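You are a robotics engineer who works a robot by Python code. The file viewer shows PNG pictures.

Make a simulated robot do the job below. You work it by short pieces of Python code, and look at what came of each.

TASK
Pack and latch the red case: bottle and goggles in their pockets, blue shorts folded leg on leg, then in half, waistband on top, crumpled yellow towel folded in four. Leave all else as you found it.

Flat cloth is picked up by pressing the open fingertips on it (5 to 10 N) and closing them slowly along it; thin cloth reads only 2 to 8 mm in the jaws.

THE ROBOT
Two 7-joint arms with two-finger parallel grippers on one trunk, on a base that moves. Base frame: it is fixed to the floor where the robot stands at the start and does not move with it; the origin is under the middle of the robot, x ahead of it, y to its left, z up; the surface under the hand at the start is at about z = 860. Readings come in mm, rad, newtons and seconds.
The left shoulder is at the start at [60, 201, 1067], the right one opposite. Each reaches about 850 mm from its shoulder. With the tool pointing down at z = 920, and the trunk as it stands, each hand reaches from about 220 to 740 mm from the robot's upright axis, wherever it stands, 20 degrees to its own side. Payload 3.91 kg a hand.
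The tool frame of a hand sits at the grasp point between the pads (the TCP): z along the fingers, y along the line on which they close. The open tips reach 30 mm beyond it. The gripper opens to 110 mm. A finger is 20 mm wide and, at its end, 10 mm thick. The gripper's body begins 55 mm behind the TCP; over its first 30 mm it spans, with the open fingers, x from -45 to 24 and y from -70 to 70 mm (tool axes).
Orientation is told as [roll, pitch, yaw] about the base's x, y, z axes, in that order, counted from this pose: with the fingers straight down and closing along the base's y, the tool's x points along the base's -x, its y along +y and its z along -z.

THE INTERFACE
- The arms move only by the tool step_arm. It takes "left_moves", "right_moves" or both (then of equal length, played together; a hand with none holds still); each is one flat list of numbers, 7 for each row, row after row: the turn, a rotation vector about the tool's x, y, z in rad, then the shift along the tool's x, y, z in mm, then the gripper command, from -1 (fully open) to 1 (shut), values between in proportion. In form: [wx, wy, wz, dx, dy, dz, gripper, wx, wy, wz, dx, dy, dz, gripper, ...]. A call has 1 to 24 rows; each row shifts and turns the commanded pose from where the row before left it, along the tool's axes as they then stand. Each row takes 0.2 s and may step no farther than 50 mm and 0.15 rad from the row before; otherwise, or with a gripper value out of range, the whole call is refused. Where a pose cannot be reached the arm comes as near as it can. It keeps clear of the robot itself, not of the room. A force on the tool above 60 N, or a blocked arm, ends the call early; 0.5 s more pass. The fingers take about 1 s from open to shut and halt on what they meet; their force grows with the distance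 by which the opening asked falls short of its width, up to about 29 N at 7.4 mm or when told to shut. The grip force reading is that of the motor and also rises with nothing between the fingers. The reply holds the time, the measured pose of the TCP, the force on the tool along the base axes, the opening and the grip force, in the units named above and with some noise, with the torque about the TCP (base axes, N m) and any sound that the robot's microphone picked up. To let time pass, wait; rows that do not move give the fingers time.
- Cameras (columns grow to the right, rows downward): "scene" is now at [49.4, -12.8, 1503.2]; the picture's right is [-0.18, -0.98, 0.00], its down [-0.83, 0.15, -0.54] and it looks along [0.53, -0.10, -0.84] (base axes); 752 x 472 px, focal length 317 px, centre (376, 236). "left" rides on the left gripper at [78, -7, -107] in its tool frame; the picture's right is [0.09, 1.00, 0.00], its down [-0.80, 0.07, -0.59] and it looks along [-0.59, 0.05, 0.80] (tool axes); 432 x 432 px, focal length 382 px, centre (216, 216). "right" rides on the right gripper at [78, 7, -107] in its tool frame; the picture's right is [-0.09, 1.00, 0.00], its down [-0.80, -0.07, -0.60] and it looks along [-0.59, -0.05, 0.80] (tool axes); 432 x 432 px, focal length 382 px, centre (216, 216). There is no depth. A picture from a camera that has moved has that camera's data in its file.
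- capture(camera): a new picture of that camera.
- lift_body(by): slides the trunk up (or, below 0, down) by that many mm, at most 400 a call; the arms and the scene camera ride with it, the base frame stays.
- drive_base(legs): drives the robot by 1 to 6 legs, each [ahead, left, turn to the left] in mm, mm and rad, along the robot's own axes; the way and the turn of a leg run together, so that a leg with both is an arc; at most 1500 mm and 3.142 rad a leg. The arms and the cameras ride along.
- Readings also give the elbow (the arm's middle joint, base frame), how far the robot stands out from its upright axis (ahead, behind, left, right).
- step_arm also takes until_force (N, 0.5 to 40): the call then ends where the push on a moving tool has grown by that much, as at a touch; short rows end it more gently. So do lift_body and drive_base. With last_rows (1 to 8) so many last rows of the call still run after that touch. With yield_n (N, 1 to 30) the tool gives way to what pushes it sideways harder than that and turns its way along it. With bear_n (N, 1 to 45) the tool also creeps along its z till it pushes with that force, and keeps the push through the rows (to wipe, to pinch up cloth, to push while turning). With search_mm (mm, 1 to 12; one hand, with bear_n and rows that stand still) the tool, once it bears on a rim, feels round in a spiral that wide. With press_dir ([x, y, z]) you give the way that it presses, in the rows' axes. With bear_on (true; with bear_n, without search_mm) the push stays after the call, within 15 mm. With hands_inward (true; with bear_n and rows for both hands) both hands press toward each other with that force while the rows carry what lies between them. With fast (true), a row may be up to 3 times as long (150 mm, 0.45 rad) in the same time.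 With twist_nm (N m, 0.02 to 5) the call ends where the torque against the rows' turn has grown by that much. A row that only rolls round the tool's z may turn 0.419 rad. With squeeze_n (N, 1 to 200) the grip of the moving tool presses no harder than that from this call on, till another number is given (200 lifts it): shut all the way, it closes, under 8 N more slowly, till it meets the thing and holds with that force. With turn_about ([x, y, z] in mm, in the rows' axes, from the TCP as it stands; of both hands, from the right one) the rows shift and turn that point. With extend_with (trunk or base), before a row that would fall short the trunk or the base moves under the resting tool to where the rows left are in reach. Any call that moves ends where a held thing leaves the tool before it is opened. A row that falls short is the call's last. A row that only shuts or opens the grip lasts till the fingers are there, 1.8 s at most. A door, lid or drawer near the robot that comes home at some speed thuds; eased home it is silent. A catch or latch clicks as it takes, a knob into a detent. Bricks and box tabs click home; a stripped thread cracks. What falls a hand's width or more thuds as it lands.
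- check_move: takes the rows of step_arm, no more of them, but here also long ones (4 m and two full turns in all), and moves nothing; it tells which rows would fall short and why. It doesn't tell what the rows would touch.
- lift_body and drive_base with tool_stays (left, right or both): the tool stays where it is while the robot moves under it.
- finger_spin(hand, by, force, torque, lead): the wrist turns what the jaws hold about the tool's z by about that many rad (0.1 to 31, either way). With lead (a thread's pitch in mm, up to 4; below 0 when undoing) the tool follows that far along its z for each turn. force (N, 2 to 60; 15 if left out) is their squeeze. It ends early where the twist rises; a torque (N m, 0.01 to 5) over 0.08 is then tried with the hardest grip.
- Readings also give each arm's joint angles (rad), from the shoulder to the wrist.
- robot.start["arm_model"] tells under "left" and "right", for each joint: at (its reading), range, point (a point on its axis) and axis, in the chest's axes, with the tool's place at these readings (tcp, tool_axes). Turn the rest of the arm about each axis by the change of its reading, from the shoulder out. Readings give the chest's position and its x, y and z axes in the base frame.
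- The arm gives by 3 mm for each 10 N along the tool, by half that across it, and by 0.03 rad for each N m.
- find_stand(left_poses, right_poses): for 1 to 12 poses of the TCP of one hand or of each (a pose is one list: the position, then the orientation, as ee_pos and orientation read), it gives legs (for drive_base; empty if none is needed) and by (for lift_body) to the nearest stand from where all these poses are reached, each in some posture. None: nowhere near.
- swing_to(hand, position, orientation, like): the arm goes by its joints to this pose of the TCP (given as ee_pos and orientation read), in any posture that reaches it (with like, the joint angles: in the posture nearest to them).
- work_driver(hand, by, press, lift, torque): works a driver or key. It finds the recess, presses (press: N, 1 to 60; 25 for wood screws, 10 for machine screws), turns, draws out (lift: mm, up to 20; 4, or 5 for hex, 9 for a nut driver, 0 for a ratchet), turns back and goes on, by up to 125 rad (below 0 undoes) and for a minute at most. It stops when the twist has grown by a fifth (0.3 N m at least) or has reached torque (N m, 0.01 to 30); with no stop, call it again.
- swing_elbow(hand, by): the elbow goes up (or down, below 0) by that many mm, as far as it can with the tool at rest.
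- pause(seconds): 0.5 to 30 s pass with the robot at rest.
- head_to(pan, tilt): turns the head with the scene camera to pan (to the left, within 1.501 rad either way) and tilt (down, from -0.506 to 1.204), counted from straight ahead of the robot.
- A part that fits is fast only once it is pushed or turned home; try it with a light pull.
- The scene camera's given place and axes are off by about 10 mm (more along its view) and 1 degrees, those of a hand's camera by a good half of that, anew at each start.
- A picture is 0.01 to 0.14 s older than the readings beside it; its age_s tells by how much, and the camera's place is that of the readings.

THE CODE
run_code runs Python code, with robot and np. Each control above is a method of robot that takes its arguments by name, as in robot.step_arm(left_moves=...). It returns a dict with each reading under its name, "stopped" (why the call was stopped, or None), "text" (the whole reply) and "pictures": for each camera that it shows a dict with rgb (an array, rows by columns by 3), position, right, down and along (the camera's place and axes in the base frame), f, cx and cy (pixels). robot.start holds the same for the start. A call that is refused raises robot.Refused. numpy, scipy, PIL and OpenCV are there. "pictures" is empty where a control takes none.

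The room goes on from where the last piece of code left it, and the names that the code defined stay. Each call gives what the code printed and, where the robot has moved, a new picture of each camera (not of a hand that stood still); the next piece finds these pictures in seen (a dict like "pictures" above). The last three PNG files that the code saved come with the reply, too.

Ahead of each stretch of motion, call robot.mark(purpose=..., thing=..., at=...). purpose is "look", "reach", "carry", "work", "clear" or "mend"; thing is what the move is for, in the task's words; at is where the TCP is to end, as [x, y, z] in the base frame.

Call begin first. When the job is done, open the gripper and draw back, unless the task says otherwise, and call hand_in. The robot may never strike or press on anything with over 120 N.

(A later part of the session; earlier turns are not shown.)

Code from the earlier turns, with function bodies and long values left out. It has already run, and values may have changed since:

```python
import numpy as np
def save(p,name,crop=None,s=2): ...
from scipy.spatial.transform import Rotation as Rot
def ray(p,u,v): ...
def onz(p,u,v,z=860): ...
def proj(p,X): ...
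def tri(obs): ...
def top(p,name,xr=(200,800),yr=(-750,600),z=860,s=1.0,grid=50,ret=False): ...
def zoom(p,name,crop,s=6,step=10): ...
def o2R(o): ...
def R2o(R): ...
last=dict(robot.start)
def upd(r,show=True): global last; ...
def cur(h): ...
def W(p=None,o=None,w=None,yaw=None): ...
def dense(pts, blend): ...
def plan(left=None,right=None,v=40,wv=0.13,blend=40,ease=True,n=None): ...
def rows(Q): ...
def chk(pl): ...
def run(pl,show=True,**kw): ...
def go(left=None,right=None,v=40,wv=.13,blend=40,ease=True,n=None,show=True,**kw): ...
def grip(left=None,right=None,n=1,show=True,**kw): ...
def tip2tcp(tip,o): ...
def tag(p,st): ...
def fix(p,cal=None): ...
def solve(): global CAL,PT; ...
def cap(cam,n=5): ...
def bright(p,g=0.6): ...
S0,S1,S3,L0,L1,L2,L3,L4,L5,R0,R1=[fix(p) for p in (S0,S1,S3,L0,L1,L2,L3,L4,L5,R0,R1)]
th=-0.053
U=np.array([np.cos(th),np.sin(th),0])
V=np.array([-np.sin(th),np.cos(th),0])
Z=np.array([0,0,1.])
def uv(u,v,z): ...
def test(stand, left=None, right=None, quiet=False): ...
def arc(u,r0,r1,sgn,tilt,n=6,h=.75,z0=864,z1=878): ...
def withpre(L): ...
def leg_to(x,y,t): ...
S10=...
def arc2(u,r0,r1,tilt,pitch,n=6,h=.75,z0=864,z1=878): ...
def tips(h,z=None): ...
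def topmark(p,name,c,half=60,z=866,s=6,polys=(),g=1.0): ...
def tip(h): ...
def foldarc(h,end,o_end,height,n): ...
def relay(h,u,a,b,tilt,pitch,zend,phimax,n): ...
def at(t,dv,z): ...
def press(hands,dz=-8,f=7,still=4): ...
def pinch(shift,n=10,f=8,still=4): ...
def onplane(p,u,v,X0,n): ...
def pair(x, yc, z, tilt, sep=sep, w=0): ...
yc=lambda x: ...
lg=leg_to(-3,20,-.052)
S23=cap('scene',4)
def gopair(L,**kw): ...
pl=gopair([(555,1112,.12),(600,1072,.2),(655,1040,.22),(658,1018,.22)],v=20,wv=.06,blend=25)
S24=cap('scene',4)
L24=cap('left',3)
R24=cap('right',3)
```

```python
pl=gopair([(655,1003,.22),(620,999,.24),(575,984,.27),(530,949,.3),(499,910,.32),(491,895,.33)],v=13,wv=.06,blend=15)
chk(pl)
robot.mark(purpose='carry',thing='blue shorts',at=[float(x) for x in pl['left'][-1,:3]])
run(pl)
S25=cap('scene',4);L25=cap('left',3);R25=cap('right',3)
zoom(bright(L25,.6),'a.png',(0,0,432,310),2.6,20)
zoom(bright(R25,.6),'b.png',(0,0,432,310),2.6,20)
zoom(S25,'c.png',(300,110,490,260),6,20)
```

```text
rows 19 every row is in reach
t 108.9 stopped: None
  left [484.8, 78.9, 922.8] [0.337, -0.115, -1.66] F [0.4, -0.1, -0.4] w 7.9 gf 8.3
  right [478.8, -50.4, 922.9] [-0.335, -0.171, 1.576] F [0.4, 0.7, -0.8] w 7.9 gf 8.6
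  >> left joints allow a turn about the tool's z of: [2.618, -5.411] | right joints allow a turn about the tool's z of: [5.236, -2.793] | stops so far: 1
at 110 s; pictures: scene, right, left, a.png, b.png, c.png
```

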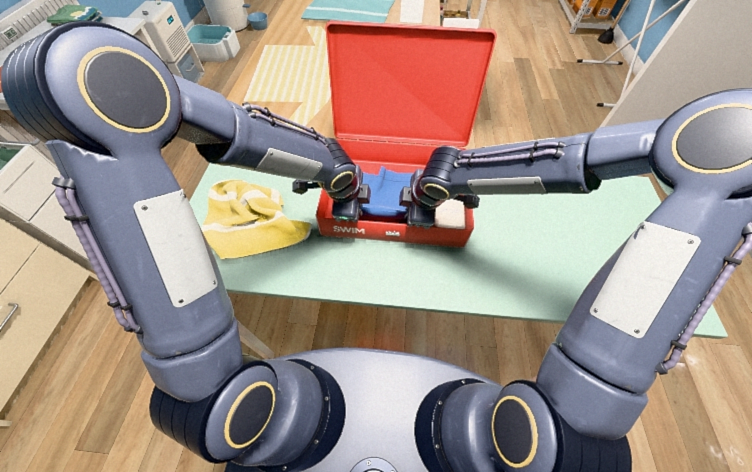

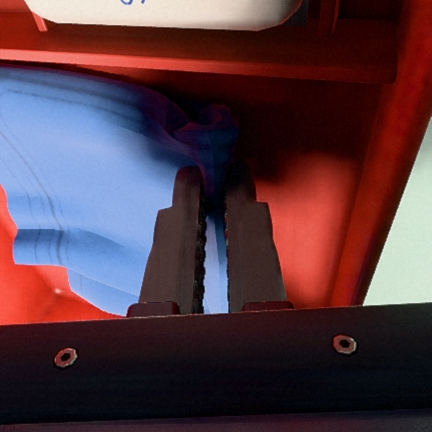

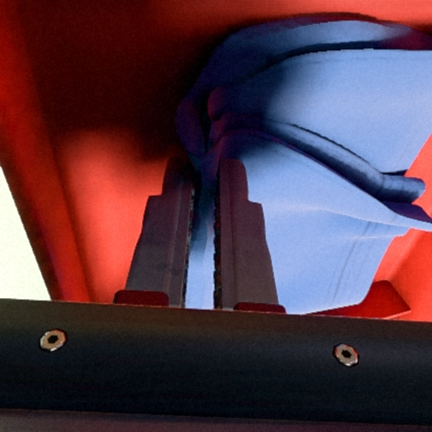

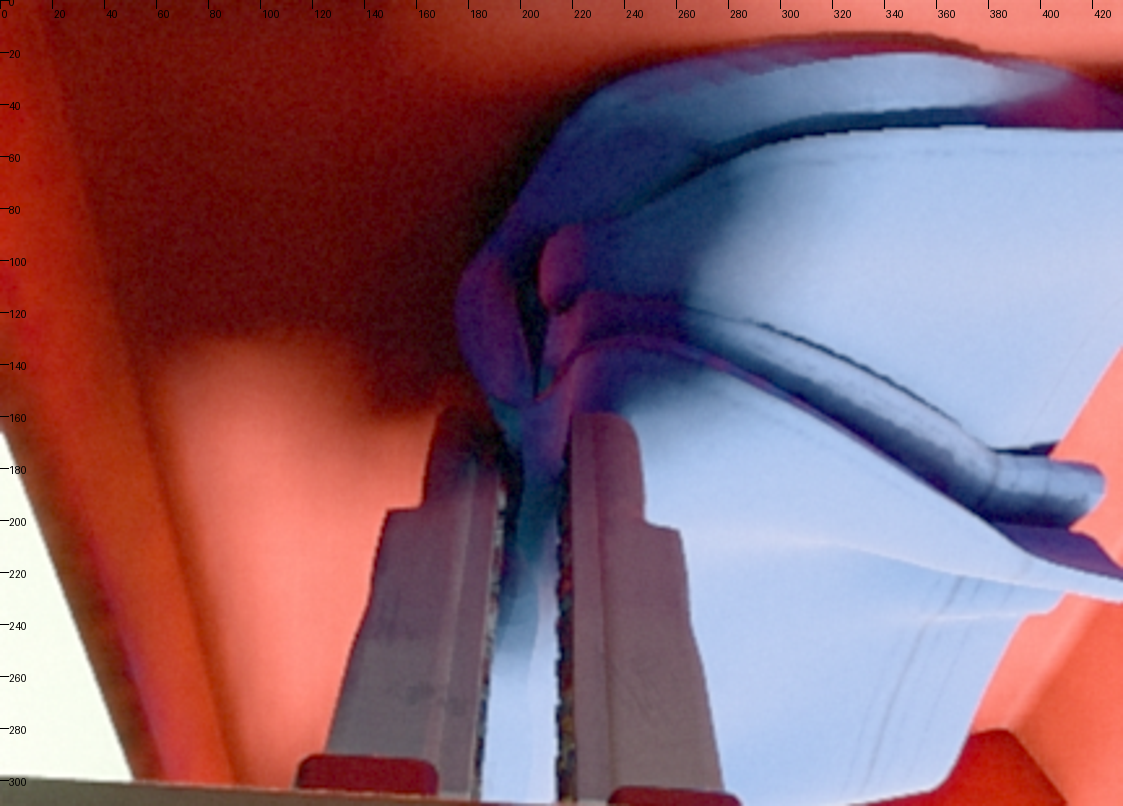

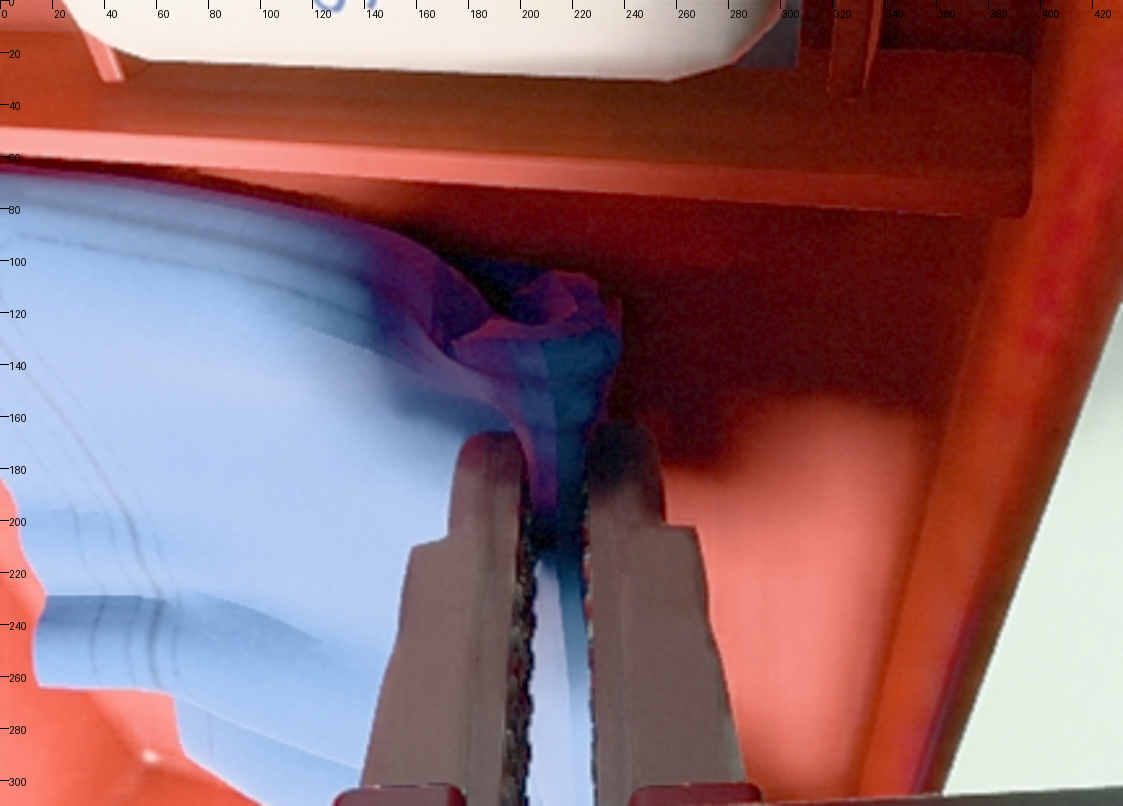

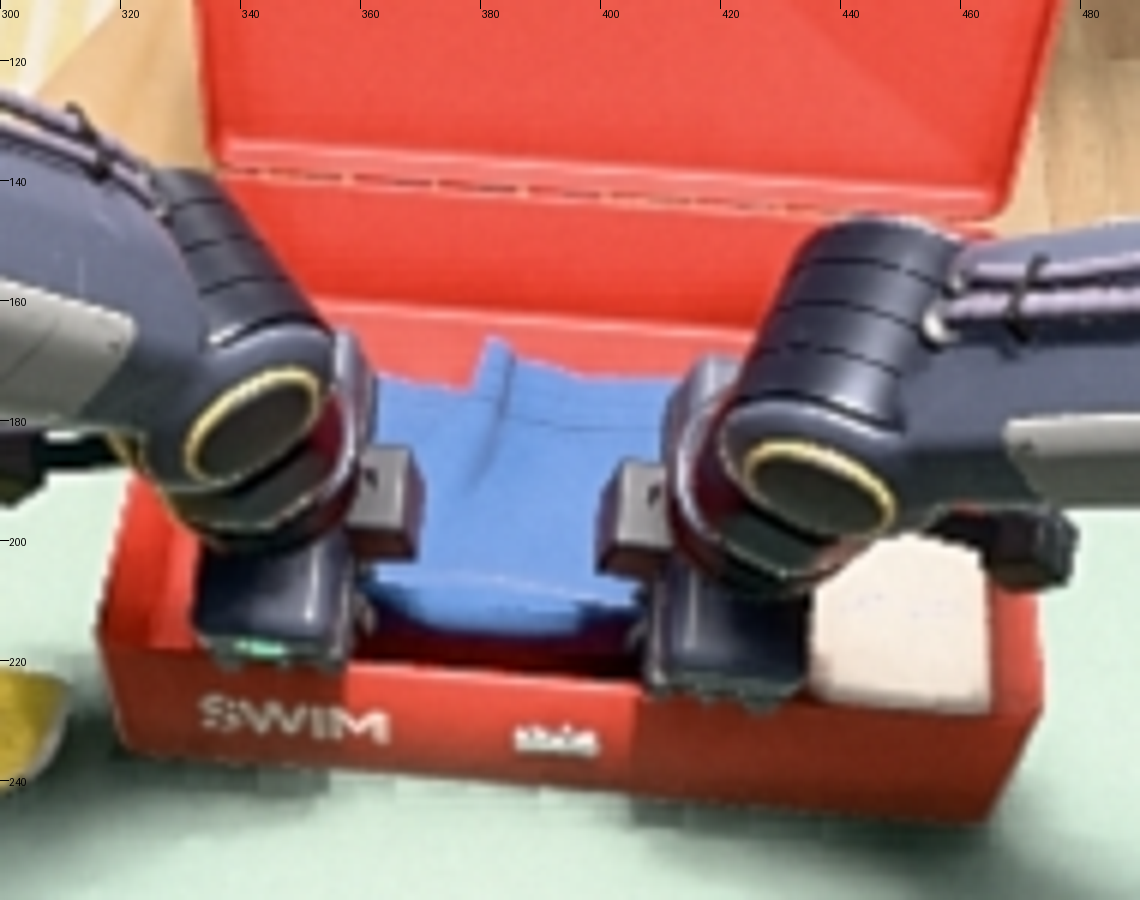

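```python
a=cur('left');b=cur('right')
robot.mark(purpose='clear',thing='blue shorts',at=[400.,260.,1080.])
go(left=[W(a[:3]-5*U,w=30)],right=[W(b[:3]-5*U,w=30)],n=4,ease=False,show=False)
pl=plan(left=[W(a[:3]-12*U+20*Z),W(a[:3]-14*U+110*Z),W((410,270,1075),(0,0,-.3),w=44)],
        right=[W(b[:3]-12*U+20*Z),W(b[:3]-14*U+110*Z),W((430,-60,1075),(0,0,.9),w=44)],v=32,blend=30)
chk(pl);run(pl)
S26=cap('scene',6);L26=cap('left',4);R26=cap('right',4)
zoom(S26,'a.png',(300,110,490,260),6,20)
zoom(L26,'b.png',(0,0,432,320),3,20)
zoom(S23,'c.png',(190,165,330,275),9,10)
```

```text
rows 16 every row is in reach
t 116.2 stopped: None
  left [410.6, 269.8, 1074.4] [-0.003, -0.003, -0.3] F [0.3, -0.4, -0.3] w 43.0 gf 0.0
  right [429.9, -60.1, 1074.4] [-0.003, 0.004, 0.899] F [-0.1, 0.1, -0.5] w 43.2 gf 0.0
  >> left joints allow a turn about the tool's z of: [2.793, -3.142] | right joints allow a turn about the tool's z of: [3.316, -3.316] | stops so far: 1
at 116 s; pictures: scene, right, left, a.png, b.png, c.png
```

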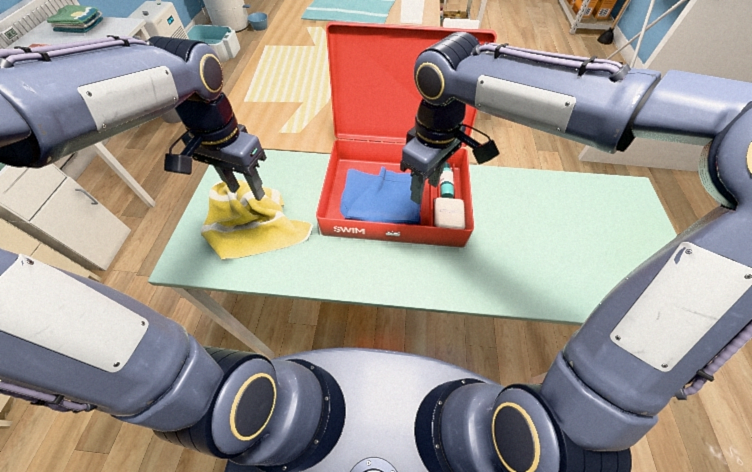

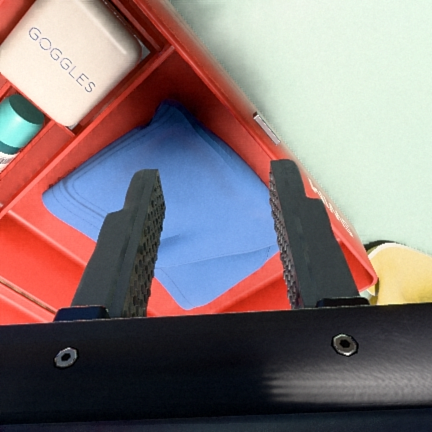

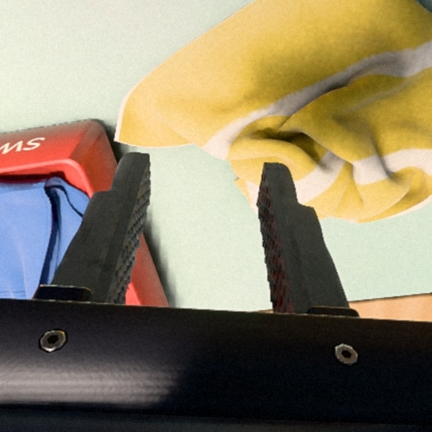

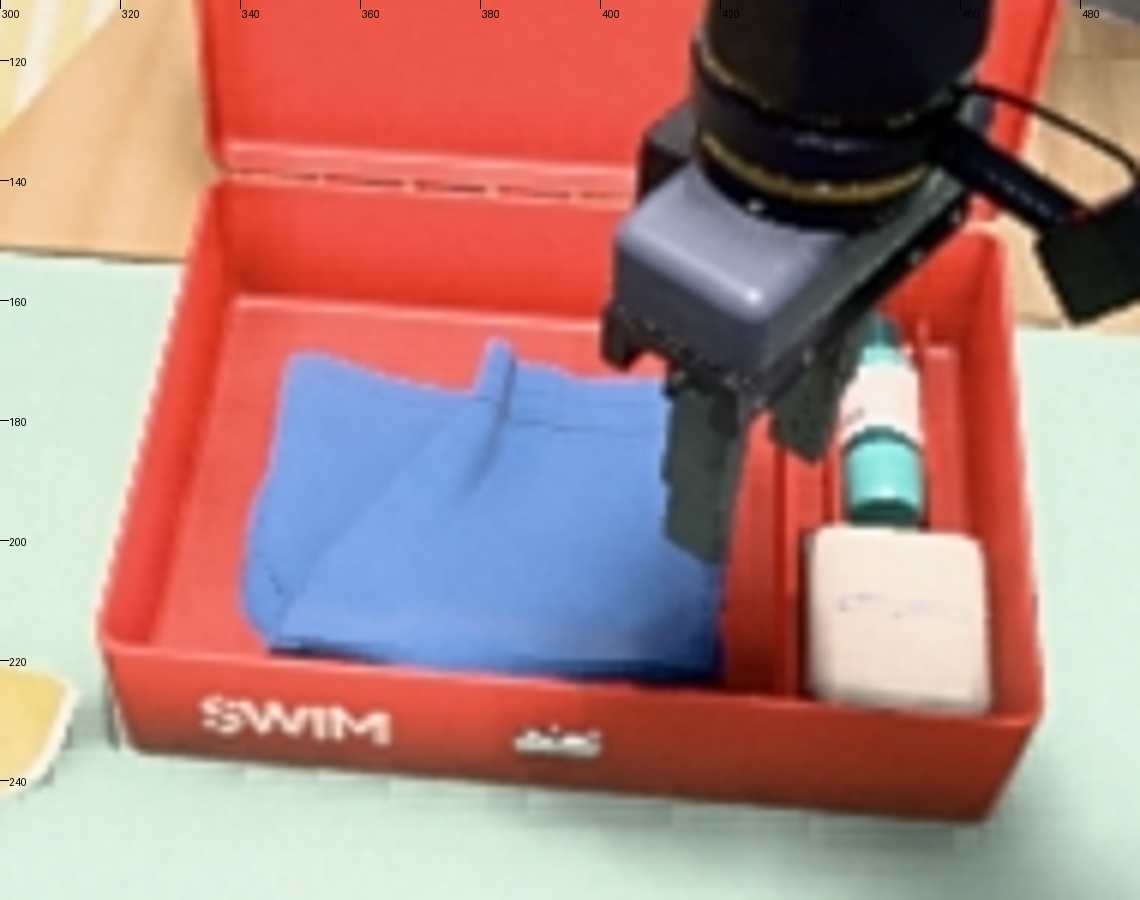

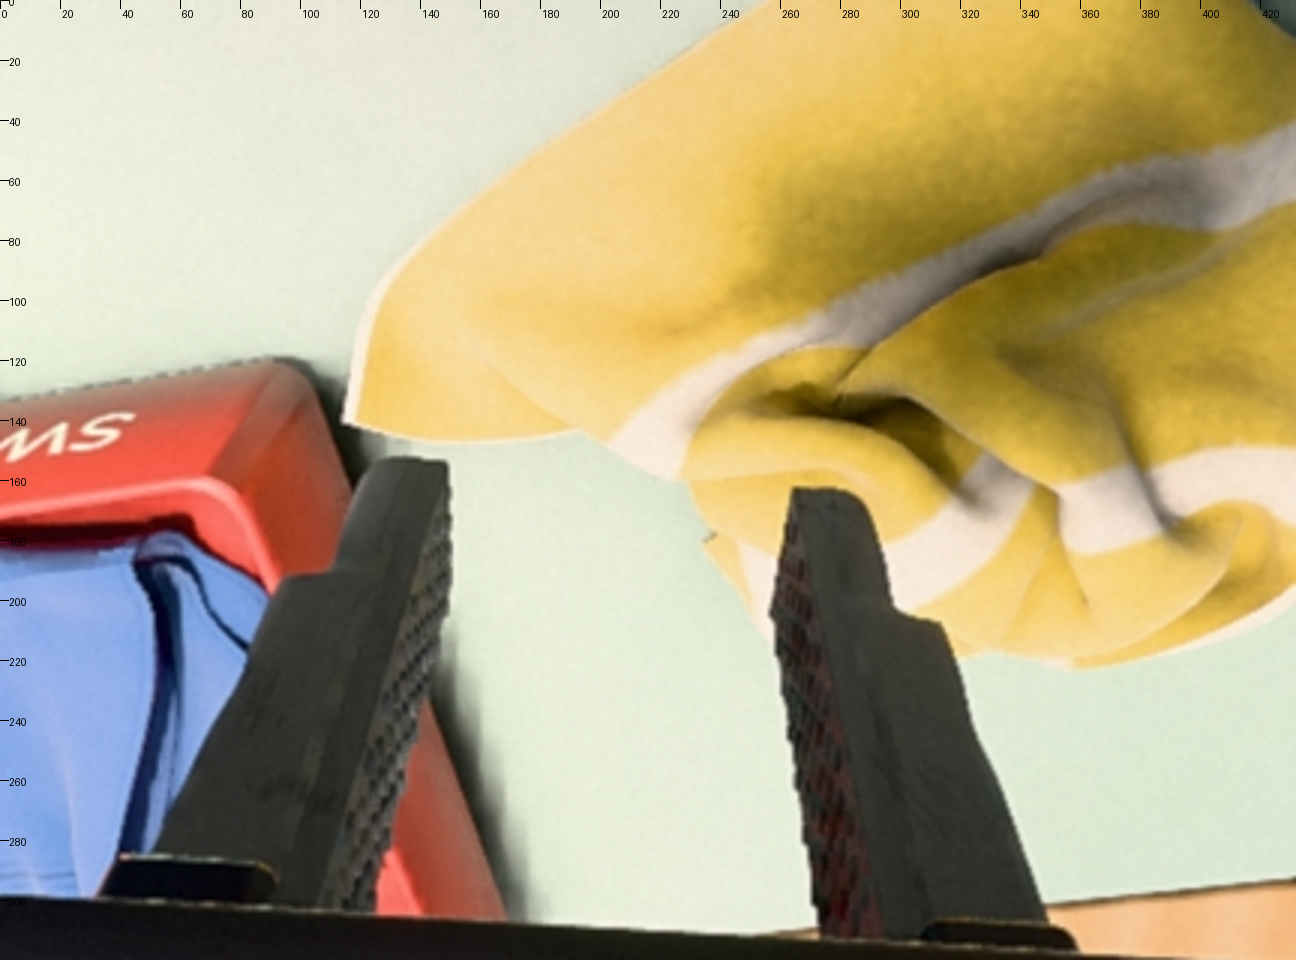

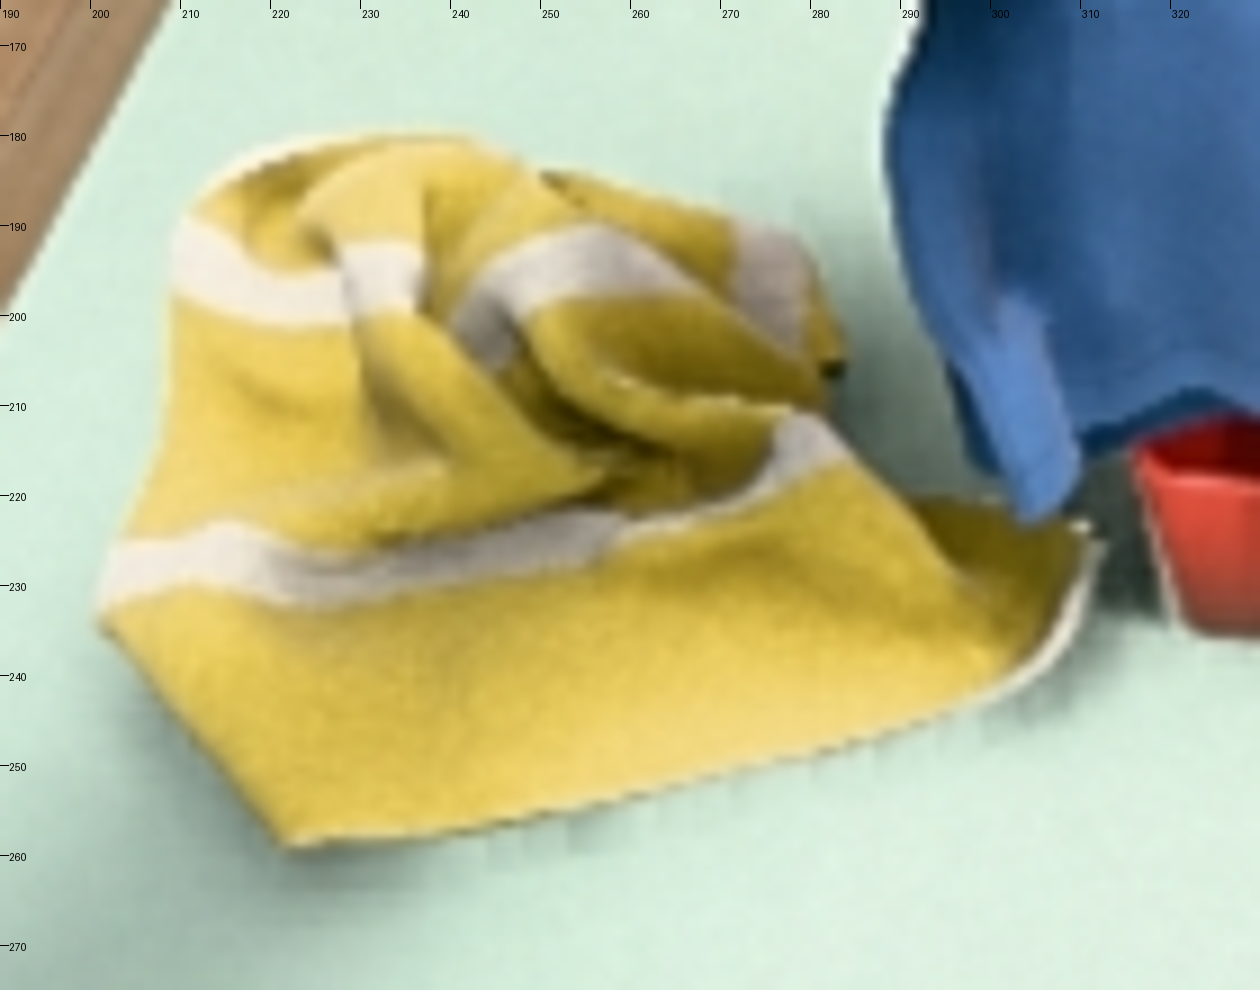

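```python
print('right corner',tri([(S23,311.5,223),(L26,114,141),(S0,259.5,243.5)]))
print('front fold pt',tri([(S23,221.3,259),(S0,166.5,299),(S10,35,307)]))
print('left fold pt',tri([(S23,200.7,233.5),(S0,137,275),(L0,333,103)]))
print('dark corner',tri([(S23,283.5,205),(S0,226,229),(L0,79,198.5),(L26,234,180)]))
zoom(S10,'a.png',(5,205,155,320),9,10)
top(bright(L26,1),'b.png',xr=(350,640),yr=(160,500),z=872,s=3.6,grid=20)
top(bright(L0,1),'c.png',xr=(350,640),yr=(160,500),z=872,s=3.6,grid=20)
```

```text
right corner (array([451.136, 179.666, 895.991]), [array([0.6, 1. ]), array([-0.1,  1.6]), array([-0.9, -0.3])])
front fold pt (array([360.784, 373.163, 873.296]), [array([0.3, 0.2]), array([-0.5, -0.5]), array([0.1, 0.4])])
left fold pt (array([430.988, 448.744, 866.844]), [array([-0.2, -0.3]), array([0.2, 0.4]), array([-0.4,  0.3])])
dark corner (array([522.813, 266.492, 870.256]), [array([0.4, 0.1]), array([-0.4, -0. ]), array([-0.4, -0.6]), array([0.6, 0.5])])
at 116 s; pictures: a.png, b.png, c.png
```

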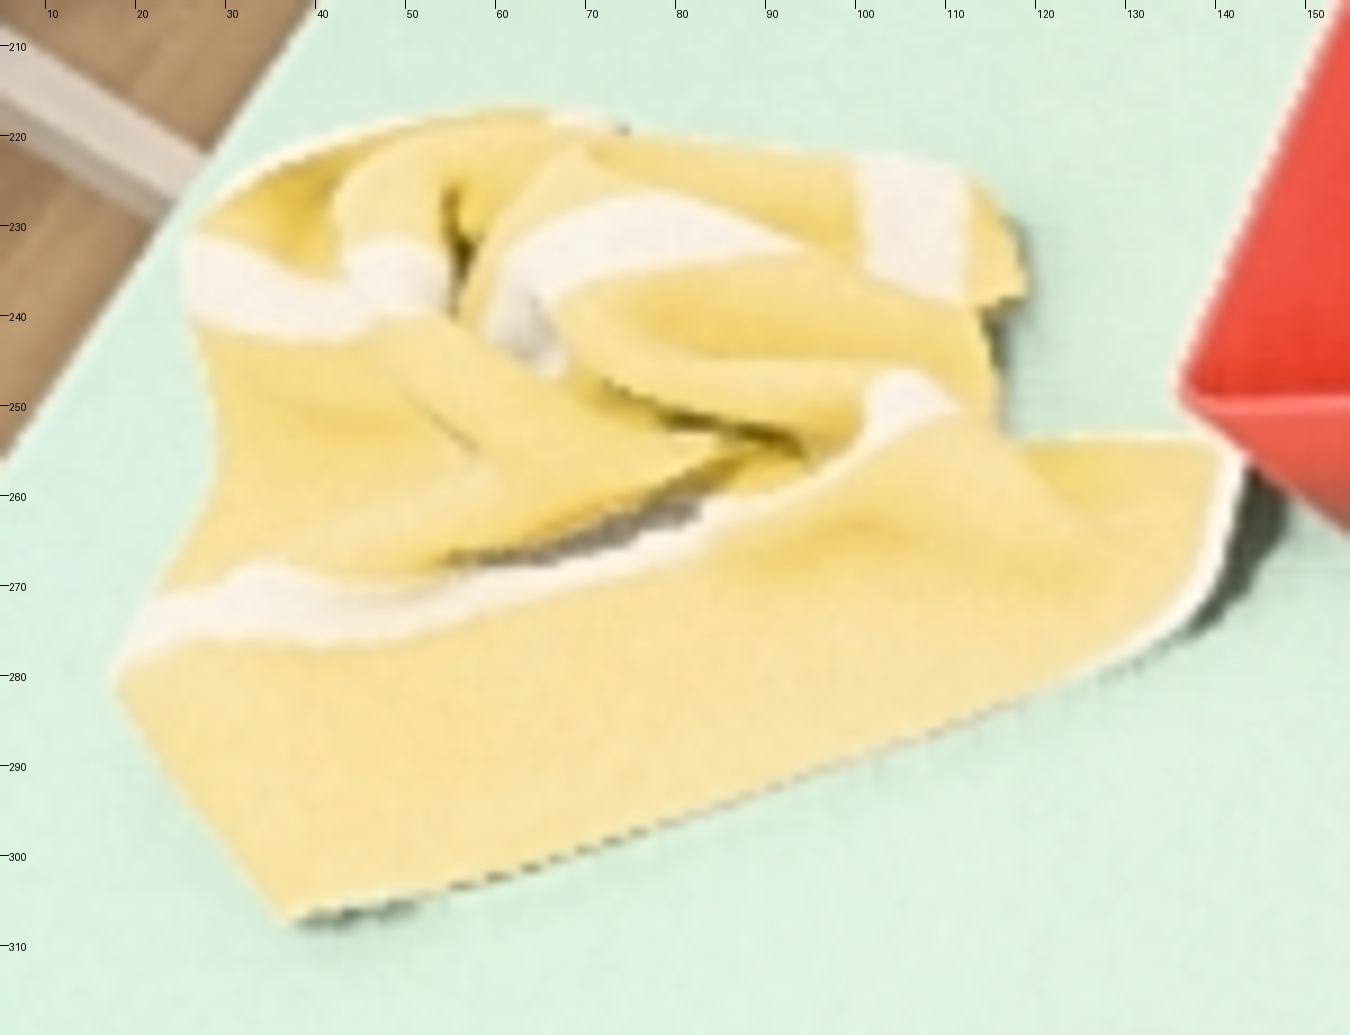

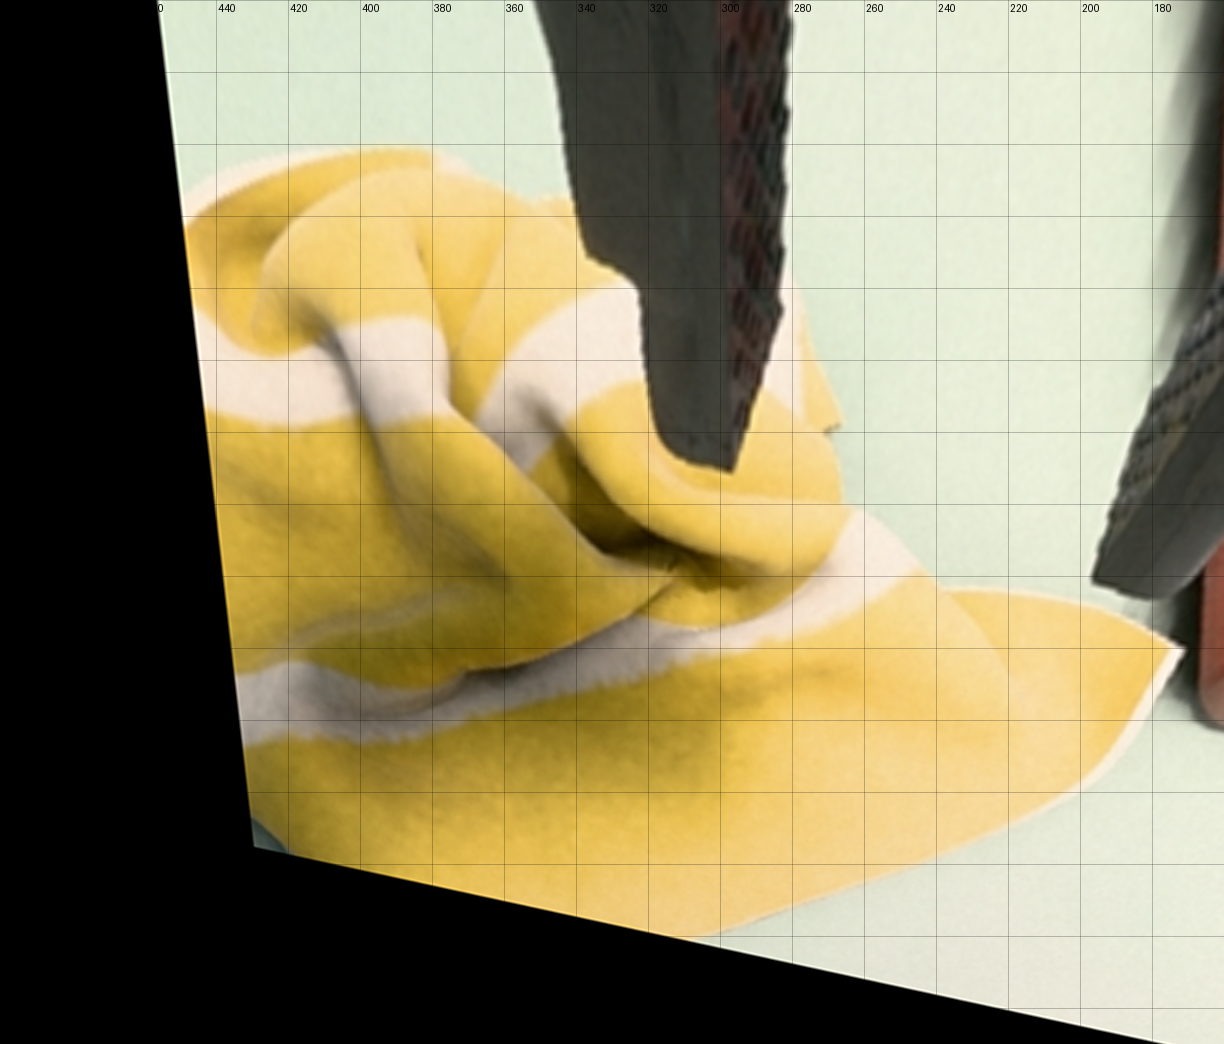

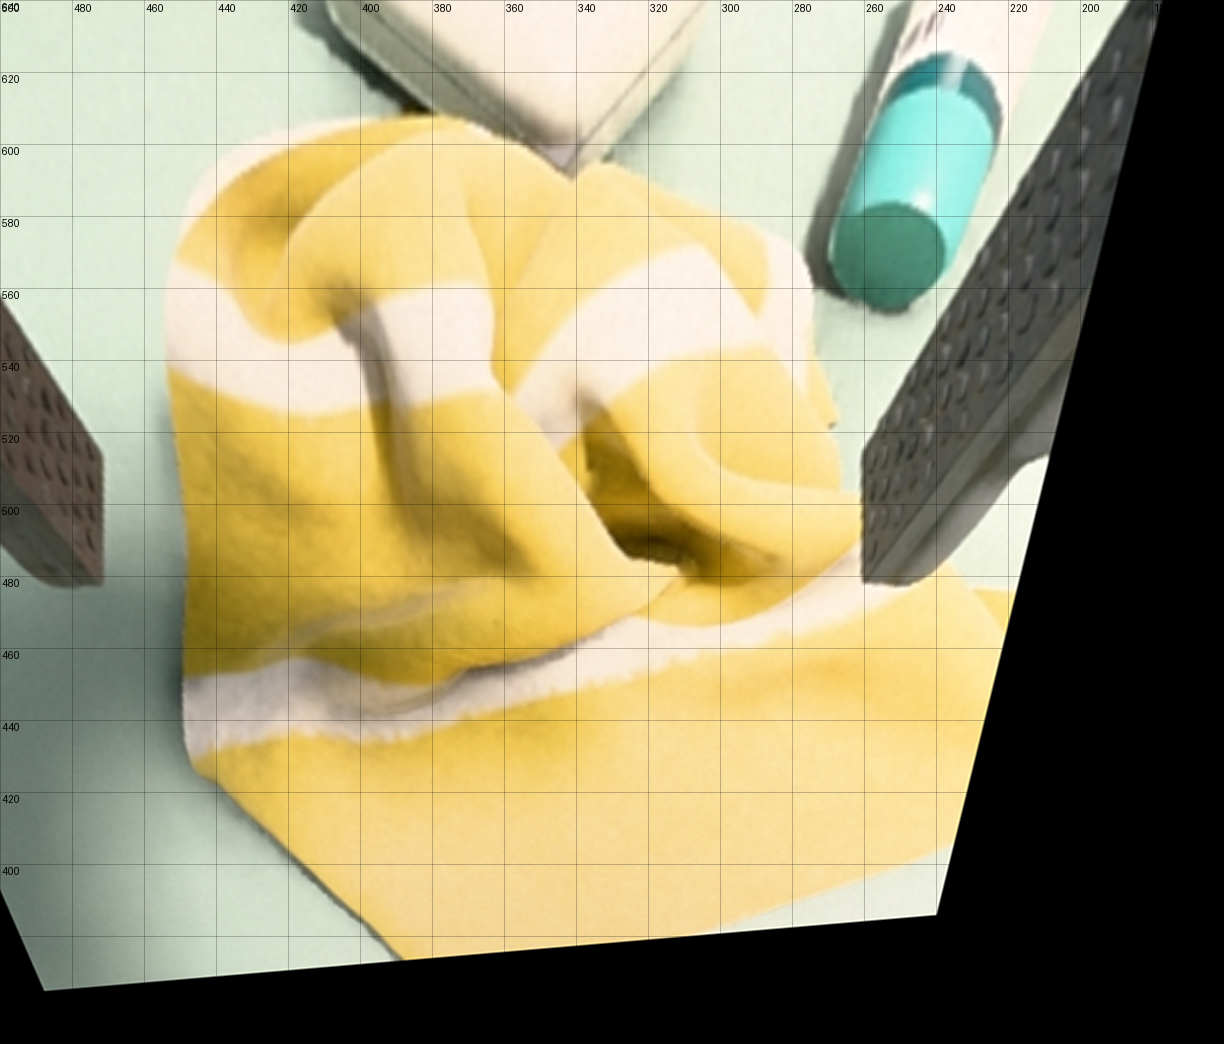

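```python
ye=np.arctan2(0.28,0.96)
oL=(0,-.1,ye-np.pi/2);oR=(0,-.1,ye+np.pi/2)
tL=np.array([392,345,865.]);tR=np.array([447,203,866.])
stand=(-10,185,-.052)
def tl(o,t): return tuple(R2o(Rot.from_rotvec(-t*V).as_matrix()@o2R(o)))
oL2=(0,-.1,th-np.pi/2);oR2=(0,-.1,th+np.pi/2)
A=[(tip2tcp(tL+80*Z,oL),oL,50),(tip2tcp(tL,oL),oL,0),(tip2tcp([440,380,1190],oL2),oL2,0),(tip2tcp([630,370,1150],tl(oL2,.45)),tl(oL2,.45),0),(tip2tcp([350,385,880],tl(oL2,.2)),tl(oL2,.2),0)]
B=[(tip2tcp(tR+80*Z,oR),oR,50),(tip2tcp(tR,oR),oR,0),(tip2tcp([430,215,1190],oR2),oR2,0),(tip2tcp([620,205,1150],tl(oR2,.45)),tl(oR2,.45),0),(tip2tcp([340,220,880],tl(oR2,.2)),tl(oR2,.2),0)]
t=test(stand,A,B)
if 'every row' in t:
    robot.mark(purpose='reach',thing='yellow towel',at=[408.,445.,1074.])
    upd(robot.drive_base(legs=[leg_to(*stand)]))
    print(last['robot x, y, heading'])
    S27=cap('scene',6);L27=cap('left',4);R27=cap('right',4)
    zoom(S27,'a.png',(230,150,420,290),7,10)
    zoom(R27,'b.png',(0,0,432,320),3,20)
    zoom(L27,'c.png',(0,0,432,320),3,20)
```

```text
(-10, 185, -0.052) every row is in reach
t 118.0 stopped: None
  left [408.2, 446.5, 1074.1] [-0.003, -0.005, -0.3] F [0.0, 0.0, -0.2] w 43.0 gf 0.0
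  right [427.2, 116.3, 1074.6] [-0.003, 0.003, 0.897] F [-0.1, -0.4, -0.5] w 43.2 gf 0.0
  >> stops so far: 1
[-5.1, 182.9, -0.058]
at 118 s; pictures: scene, right, left, a.png, b.png, c.png
```

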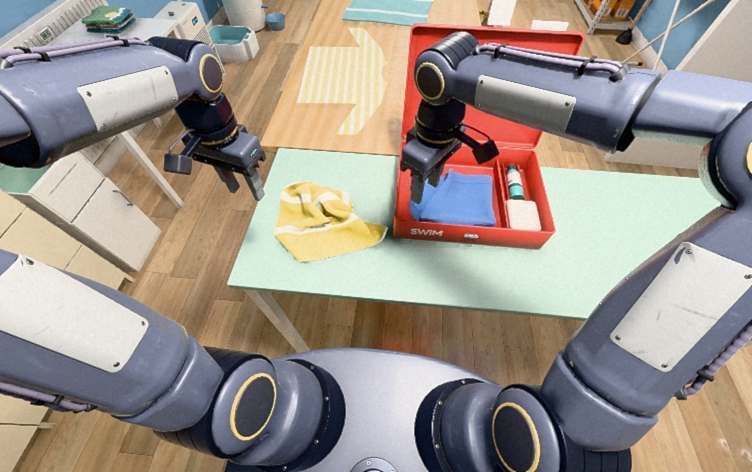

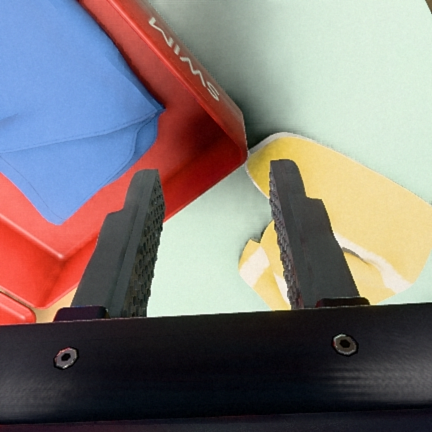

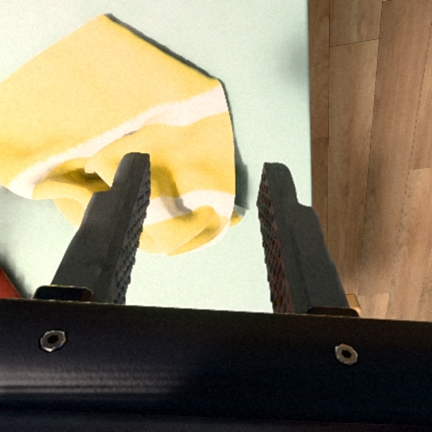

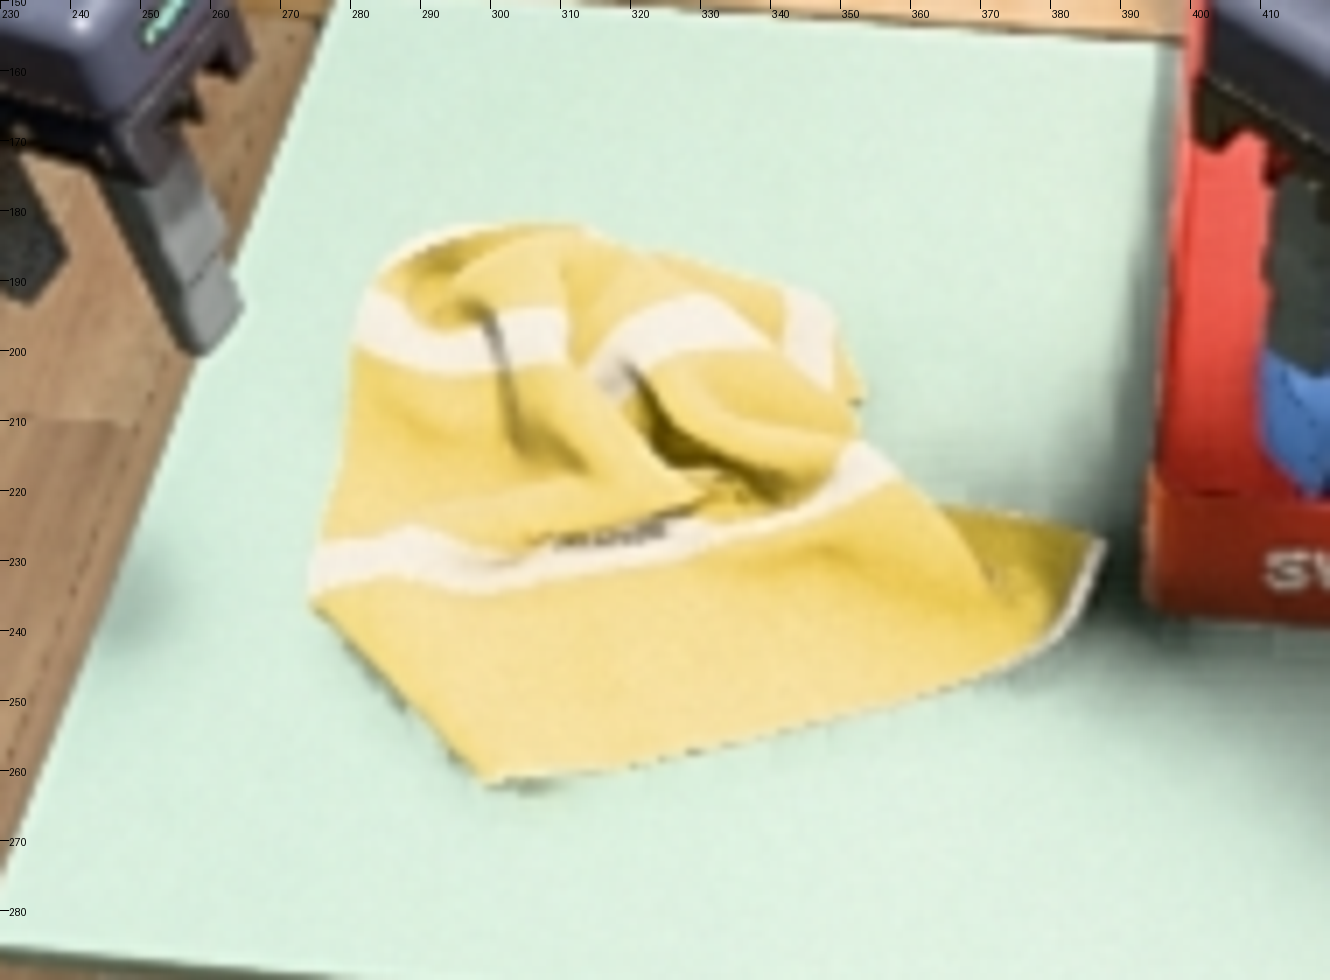

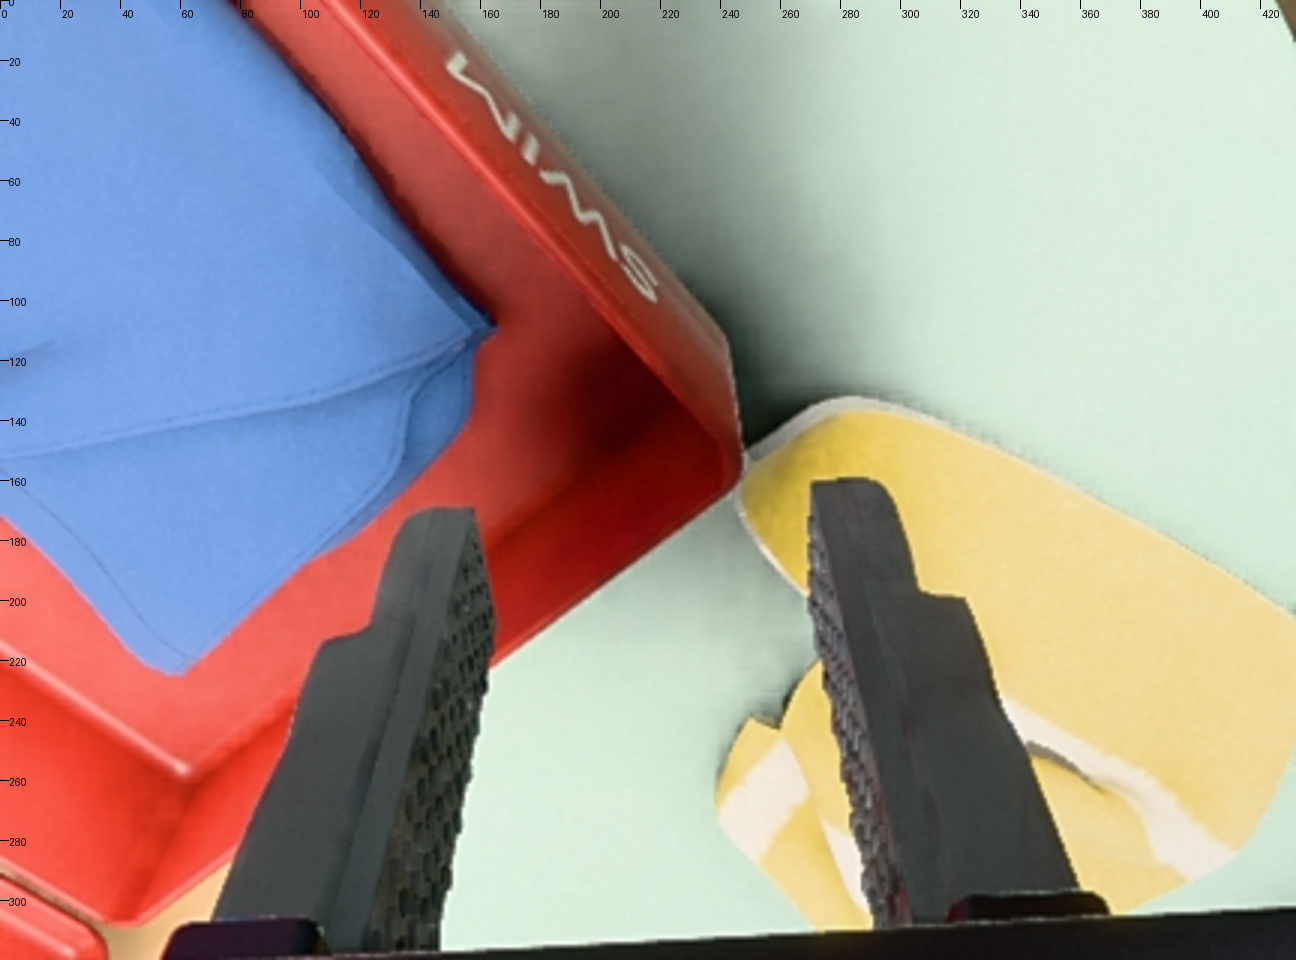

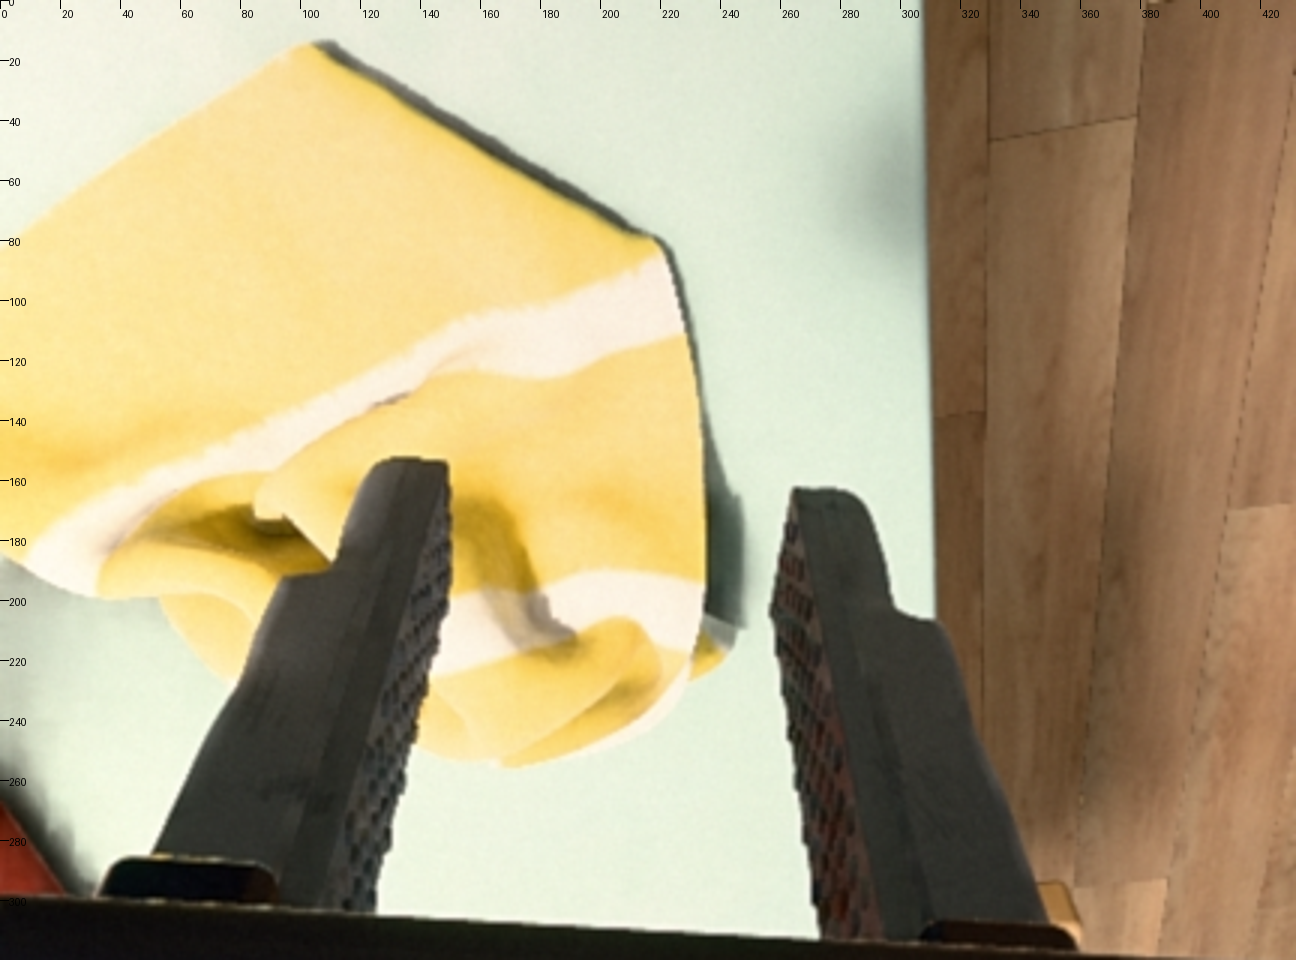

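```python
print(tri([(S27,387.7,227.3),(S23,311.5,223),(L26,114,141)]))
print('bend',tri([(S27,379,242),(R27,281,133),(L26,130,88)]))
oR=(0,-.08,np.pi/2-.15)
robot.mark(purpose='reach',thing='yellow towel',at=[448.,199.,965.])
go(right=[W(tip2tcp((448,201,938),oR),oR,w=60)],v=32)
R28=cap('right',4);S28=cap('scene',3)
zoom(R28,'a.png',(0,0,432,320),3,20)
topmark(R28,'b.png',(455,215),z=880,polys=tips('right'))
```

```text
(array([449.554, 180.377, 897.689]), [array([-0.2, -0.9]), array([0. , 1.1]), array([-0.4,  0.7])])
bend (array([424.39 , 197.831, 864.272]), [array([0.3, 0.9]), array([ 2.1, -0.4]), array([1. , 4.4])])
t 119.7 stopped: None
  left [408.2, 446.2, 1074.2] [-0.003, -0.005, -0.302] F [0.2, 0.0, 0.0] w 43.0 gf 0.0
  right [447.1, 198.3, 967.5] [0.0, -0.075, 1.422] F [0.6, 0.0, -0.6] w 60.3 gf 0.1
  >> right joints allow a turn about the tool's z of: [4.712, -2.793] | stops so far: 1
at 120 s; pictures: scene, right, a.png, b.png
```

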